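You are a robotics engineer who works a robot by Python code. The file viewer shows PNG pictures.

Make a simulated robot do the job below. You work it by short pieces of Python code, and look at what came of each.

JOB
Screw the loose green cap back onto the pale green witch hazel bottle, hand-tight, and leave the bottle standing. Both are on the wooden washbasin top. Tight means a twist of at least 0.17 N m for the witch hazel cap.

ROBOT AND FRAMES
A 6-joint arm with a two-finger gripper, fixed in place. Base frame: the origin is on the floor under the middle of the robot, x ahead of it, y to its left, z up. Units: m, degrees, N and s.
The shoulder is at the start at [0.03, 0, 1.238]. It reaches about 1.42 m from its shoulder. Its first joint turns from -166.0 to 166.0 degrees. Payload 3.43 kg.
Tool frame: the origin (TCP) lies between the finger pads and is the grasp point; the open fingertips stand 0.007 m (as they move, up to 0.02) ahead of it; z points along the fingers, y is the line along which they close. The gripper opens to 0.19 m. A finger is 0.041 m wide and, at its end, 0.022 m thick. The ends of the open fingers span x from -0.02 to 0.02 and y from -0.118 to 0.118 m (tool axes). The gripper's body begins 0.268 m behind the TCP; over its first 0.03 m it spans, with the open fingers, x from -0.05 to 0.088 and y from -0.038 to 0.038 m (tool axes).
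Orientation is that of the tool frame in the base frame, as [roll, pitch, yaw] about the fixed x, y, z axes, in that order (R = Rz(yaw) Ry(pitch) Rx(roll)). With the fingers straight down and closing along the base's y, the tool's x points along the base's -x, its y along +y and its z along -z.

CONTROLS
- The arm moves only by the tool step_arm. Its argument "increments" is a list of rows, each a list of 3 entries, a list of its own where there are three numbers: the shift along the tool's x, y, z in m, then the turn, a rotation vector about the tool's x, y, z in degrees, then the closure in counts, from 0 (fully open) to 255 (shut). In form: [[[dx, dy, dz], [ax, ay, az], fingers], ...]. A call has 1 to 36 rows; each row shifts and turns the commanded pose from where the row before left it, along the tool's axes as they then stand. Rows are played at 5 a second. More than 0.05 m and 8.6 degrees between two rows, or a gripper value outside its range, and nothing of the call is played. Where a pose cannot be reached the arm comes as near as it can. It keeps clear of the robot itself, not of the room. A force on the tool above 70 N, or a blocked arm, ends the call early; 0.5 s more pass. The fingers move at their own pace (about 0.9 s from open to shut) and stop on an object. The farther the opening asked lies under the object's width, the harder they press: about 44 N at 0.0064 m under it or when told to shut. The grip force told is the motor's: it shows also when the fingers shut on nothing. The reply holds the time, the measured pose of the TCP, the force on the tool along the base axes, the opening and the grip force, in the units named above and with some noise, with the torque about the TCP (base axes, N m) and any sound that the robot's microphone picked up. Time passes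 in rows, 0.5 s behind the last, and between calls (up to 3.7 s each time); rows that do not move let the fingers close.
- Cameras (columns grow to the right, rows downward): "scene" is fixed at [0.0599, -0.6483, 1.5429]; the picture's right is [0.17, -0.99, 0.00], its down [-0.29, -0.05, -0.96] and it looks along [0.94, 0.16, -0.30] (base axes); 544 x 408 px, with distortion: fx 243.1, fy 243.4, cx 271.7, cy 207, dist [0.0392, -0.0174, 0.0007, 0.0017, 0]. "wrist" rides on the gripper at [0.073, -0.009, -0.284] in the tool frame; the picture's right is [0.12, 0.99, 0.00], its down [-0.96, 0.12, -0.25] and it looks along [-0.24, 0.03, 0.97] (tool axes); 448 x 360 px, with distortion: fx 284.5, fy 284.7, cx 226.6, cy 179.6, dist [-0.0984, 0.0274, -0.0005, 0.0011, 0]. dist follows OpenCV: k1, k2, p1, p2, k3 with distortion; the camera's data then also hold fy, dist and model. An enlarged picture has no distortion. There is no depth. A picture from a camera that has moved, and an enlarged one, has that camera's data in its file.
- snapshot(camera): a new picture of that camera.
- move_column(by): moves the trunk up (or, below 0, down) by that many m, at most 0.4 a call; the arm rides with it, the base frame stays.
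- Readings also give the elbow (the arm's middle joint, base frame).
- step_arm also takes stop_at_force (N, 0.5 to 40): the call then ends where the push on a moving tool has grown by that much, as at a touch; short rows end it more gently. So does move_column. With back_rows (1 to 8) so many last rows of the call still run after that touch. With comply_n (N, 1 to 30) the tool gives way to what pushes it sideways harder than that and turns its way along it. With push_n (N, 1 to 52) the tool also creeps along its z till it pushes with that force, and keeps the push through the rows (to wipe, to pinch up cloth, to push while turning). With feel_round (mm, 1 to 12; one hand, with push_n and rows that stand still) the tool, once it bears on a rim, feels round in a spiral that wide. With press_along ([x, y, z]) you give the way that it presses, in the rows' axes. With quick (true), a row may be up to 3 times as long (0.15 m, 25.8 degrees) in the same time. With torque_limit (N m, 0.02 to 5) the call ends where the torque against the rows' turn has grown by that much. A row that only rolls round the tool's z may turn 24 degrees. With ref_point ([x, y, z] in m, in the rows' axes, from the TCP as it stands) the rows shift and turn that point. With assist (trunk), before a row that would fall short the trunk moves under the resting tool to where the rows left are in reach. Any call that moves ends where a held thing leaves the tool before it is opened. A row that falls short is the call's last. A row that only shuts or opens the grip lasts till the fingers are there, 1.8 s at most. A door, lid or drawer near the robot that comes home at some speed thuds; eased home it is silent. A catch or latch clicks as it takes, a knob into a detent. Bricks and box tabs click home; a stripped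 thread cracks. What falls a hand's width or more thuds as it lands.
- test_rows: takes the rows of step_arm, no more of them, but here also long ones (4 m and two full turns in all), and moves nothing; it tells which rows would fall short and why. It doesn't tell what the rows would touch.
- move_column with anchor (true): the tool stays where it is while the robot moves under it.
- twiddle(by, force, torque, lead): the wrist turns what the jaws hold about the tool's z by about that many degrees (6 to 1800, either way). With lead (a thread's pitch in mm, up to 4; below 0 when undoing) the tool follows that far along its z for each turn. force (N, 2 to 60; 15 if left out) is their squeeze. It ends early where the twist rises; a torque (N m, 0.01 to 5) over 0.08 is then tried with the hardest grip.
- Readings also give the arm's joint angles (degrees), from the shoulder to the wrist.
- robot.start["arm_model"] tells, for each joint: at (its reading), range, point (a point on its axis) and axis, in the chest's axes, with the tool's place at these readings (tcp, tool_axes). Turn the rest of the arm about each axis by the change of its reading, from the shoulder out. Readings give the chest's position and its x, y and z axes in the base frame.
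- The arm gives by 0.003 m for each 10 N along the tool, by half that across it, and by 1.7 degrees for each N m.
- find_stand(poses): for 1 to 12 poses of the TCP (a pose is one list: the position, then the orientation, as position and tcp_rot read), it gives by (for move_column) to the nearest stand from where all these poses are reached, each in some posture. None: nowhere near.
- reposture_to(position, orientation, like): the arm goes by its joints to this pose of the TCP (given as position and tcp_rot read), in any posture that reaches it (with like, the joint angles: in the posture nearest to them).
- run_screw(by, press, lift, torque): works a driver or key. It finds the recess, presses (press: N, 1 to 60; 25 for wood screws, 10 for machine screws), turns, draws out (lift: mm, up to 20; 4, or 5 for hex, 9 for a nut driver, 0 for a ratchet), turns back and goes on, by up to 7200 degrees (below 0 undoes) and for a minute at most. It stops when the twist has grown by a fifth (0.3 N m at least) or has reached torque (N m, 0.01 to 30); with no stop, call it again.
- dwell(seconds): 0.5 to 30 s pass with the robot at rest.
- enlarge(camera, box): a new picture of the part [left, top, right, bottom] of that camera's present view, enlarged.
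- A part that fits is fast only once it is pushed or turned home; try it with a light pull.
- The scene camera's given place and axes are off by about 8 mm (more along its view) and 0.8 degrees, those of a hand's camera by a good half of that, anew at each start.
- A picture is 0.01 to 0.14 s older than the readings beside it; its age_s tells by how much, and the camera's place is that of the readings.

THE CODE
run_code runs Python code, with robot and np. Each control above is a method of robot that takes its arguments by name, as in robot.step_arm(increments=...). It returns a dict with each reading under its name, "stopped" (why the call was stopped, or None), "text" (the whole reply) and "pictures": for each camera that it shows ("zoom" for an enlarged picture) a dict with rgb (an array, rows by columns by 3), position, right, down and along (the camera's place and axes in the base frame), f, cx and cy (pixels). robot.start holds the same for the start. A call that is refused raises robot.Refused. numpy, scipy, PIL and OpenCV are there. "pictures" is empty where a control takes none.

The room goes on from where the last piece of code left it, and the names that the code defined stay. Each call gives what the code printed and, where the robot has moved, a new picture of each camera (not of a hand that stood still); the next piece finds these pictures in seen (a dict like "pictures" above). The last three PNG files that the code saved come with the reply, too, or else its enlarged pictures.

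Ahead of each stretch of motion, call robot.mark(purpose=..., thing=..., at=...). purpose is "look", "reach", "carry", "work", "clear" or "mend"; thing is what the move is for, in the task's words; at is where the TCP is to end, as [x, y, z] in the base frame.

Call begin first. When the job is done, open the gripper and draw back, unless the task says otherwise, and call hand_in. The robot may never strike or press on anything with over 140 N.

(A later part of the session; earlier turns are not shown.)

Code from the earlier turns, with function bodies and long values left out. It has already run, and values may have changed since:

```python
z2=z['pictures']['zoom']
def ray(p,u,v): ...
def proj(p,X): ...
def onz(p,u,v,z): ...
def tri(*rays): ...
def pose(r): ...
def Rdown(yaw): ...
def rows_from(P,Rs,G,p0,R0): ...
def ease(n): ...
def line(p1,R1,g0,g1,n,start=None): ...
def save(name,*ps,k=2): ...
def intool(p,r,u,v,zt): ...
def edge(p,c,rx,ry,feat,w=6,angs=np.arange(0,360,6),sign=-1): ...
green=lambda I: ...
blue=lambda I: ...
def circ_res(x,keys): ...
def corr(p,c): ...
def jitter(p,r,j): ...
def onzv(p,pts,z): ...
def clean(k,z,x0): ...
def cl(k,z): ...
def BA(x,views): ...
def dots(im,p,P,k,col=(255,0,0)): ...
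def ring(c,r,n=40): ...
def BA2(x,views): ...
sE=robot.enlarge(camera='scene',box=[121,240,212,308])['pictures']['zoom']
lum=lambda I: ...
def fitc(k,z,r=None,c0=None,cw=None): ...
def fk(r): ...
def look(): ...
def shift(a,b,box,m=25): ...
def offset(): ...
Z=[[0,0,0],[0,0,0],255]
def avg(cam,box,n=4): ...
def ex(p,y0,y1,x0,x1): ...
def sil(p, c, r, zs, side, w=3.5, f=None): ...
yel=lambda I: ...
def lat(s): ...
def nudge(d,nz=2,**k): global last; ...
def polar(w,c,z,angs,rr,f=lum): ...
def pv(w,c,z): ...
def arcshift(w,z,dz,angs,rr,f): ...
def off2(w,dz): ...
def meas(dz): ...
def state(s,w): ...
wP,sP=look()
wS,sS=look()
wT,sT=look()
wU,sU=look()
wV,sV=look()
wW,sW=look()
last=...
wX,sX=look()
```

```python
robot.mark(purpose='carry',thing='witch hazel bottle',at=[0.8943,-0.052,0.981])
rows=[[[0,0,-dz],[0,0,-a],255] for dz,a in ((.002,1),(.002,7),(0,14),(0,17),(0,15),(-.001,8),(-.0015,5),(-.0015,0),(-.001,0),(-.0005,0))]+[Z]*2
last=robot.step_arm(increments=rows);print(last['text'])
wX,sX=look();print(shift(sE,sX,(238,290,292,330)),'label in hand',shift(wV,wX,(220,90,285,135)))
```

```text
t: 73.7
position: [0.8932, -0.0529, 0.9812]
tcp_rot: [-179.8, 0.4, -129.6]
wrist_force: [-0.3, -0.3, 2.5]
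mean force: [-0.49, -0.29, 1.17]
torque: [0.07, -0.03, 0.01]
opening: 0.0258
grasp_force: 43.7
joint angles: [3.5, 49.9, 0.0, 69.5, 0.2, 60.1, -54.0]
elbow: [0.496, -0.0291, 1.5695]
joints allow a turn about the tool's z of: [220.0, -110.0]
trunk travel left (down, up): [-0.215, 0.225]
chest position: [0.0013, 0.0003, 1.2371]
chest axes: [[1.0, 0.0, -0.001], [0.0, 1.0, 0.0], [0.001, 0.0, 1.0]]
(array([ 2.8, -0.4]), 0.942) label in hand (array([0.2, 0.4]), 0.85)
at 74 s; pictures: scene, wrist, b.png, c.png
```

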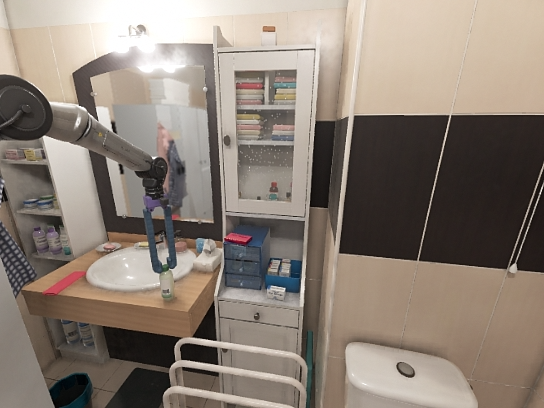

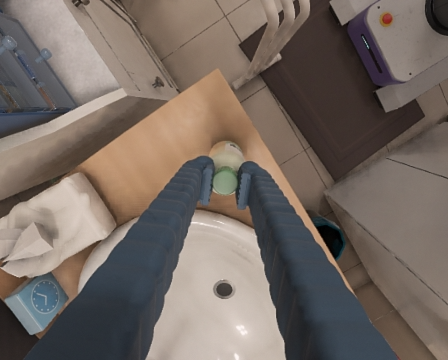

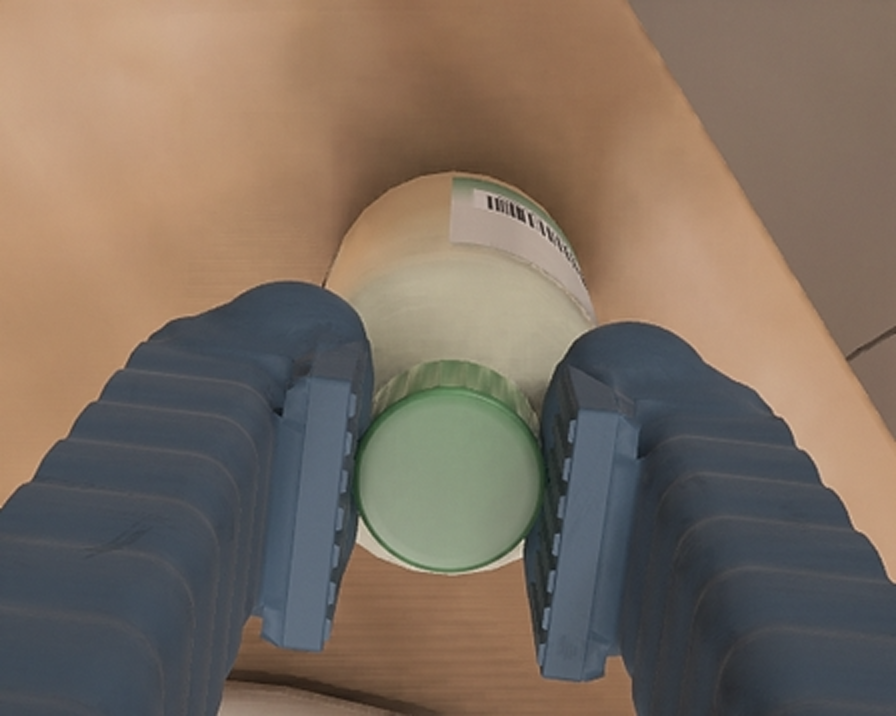

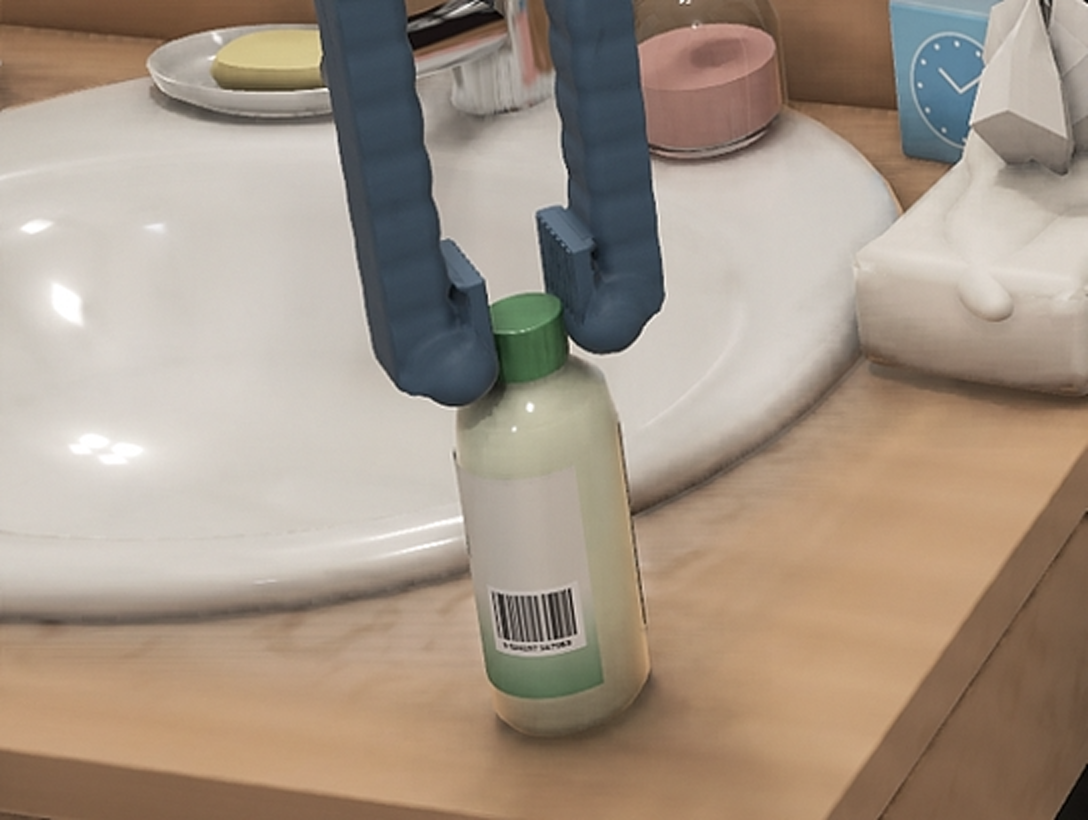

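```python
p0,R0=pose(last)
D=[(0,0),(0,.004),(0,.022),(-.004,.05),(-.018,.082),(-.042,.11),(-.066,.13),(-.08,.14)]
robot.mark(purpose='clear',thing='witch hazel bottle',at=(p0+[-.08,0,.14]).tolist())
last=robot.step_arm(increments=rows_from([p0+[a,0,b] for a,b in D],[R0]*8,[190,160,130,100,70,40,15,0],p0,R0));print(last['text'])
sY=robot.enlarge(camera='scene',box=[121,240,212,308])['pictures']['zoom']
sZ=robot.enlarge(camera='scene',box=[10,200,250,380])['pictures']['zoom']
save('a.png',sY);save('b.png',z2,sZ,k=1.5);print(shift(sE,sY,(238,290,292,330)))
```

```text
t: 76.5
position: [0.8143, -0.0514, 1.1209]
tcp_rot: [-179.7, -0.1, -129.3]
wrist_force: [-0.4, -0.5, -0.8]
torque: [-0.02, 0.0, 0.01]
opening: 0.1901
grasp_force: 0.0
joint angles: [3.6, 35.9, 0.0, 78.2, -0.3, 65.6, -54.2]
elbow: [0.4008, -0.0237, 1.6711]
joints allow a turn about the tool's z of: [220.0, -110.0]
trunk travel left (down, up): [-0.215, 0.225]
chest position: [0.0014, 0.0003, 1.2371]
chest axes: [[1.0, 0.0, -0.0011], [0.0, 1.0, 0.0], [0.0011, 0.0, 1.0]]
(array([ 3.4, -0.2]), 0.934)
at 77 s; pictures: scene, wrist, a.png, b.png
```

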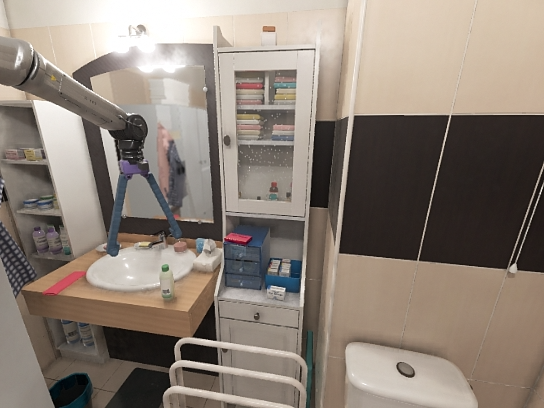

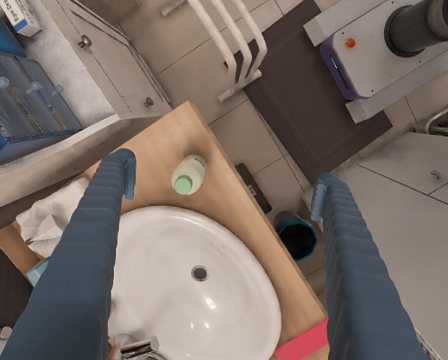

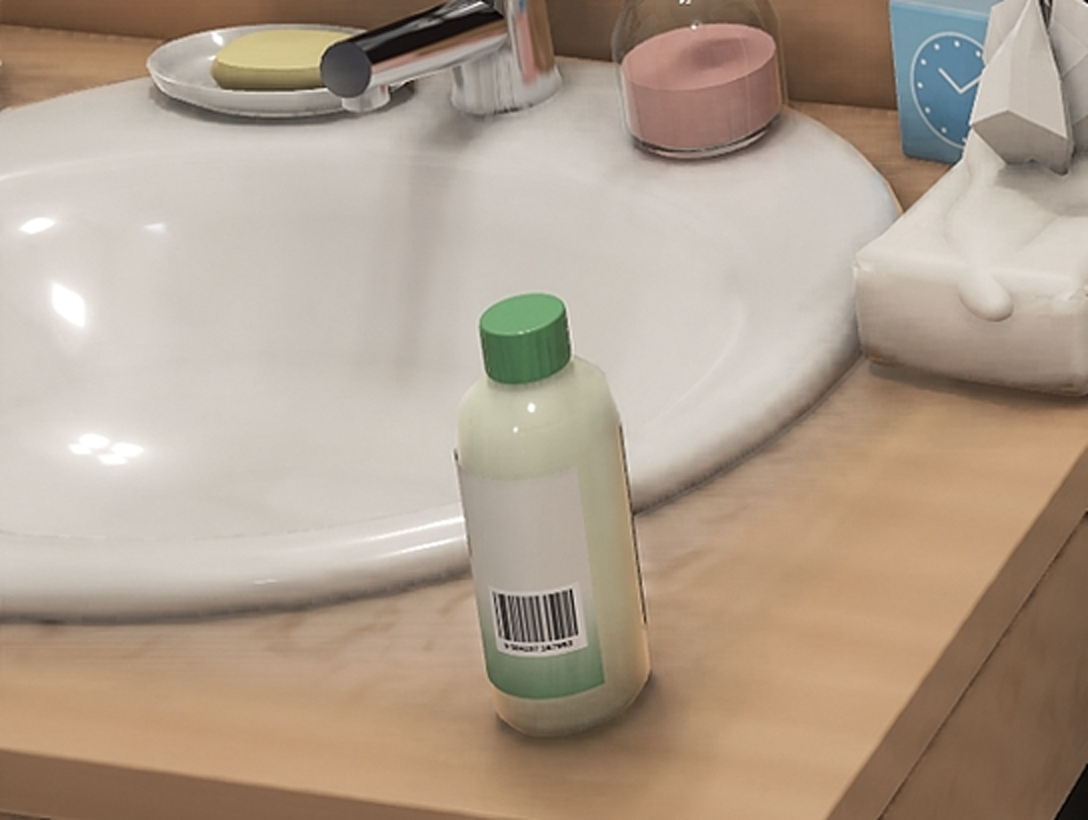

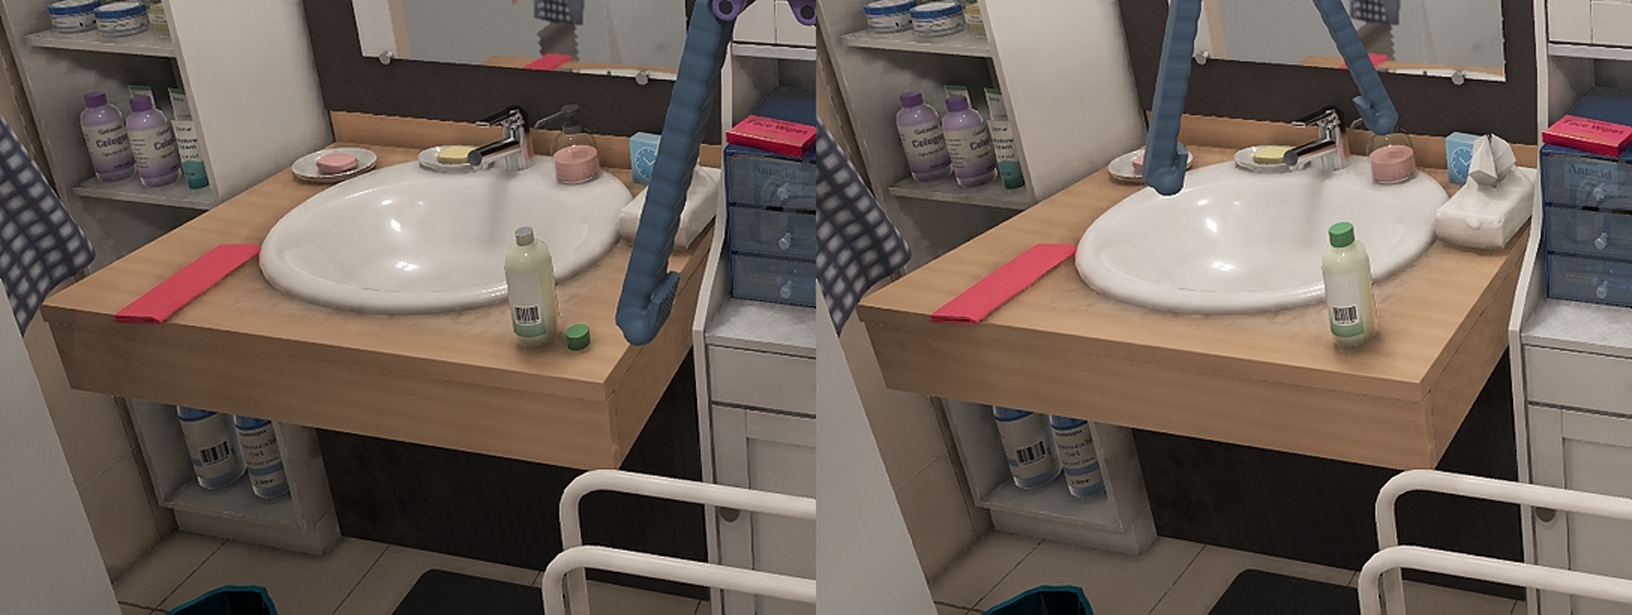

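Request:
hand_in()

```text
Handed in.
```

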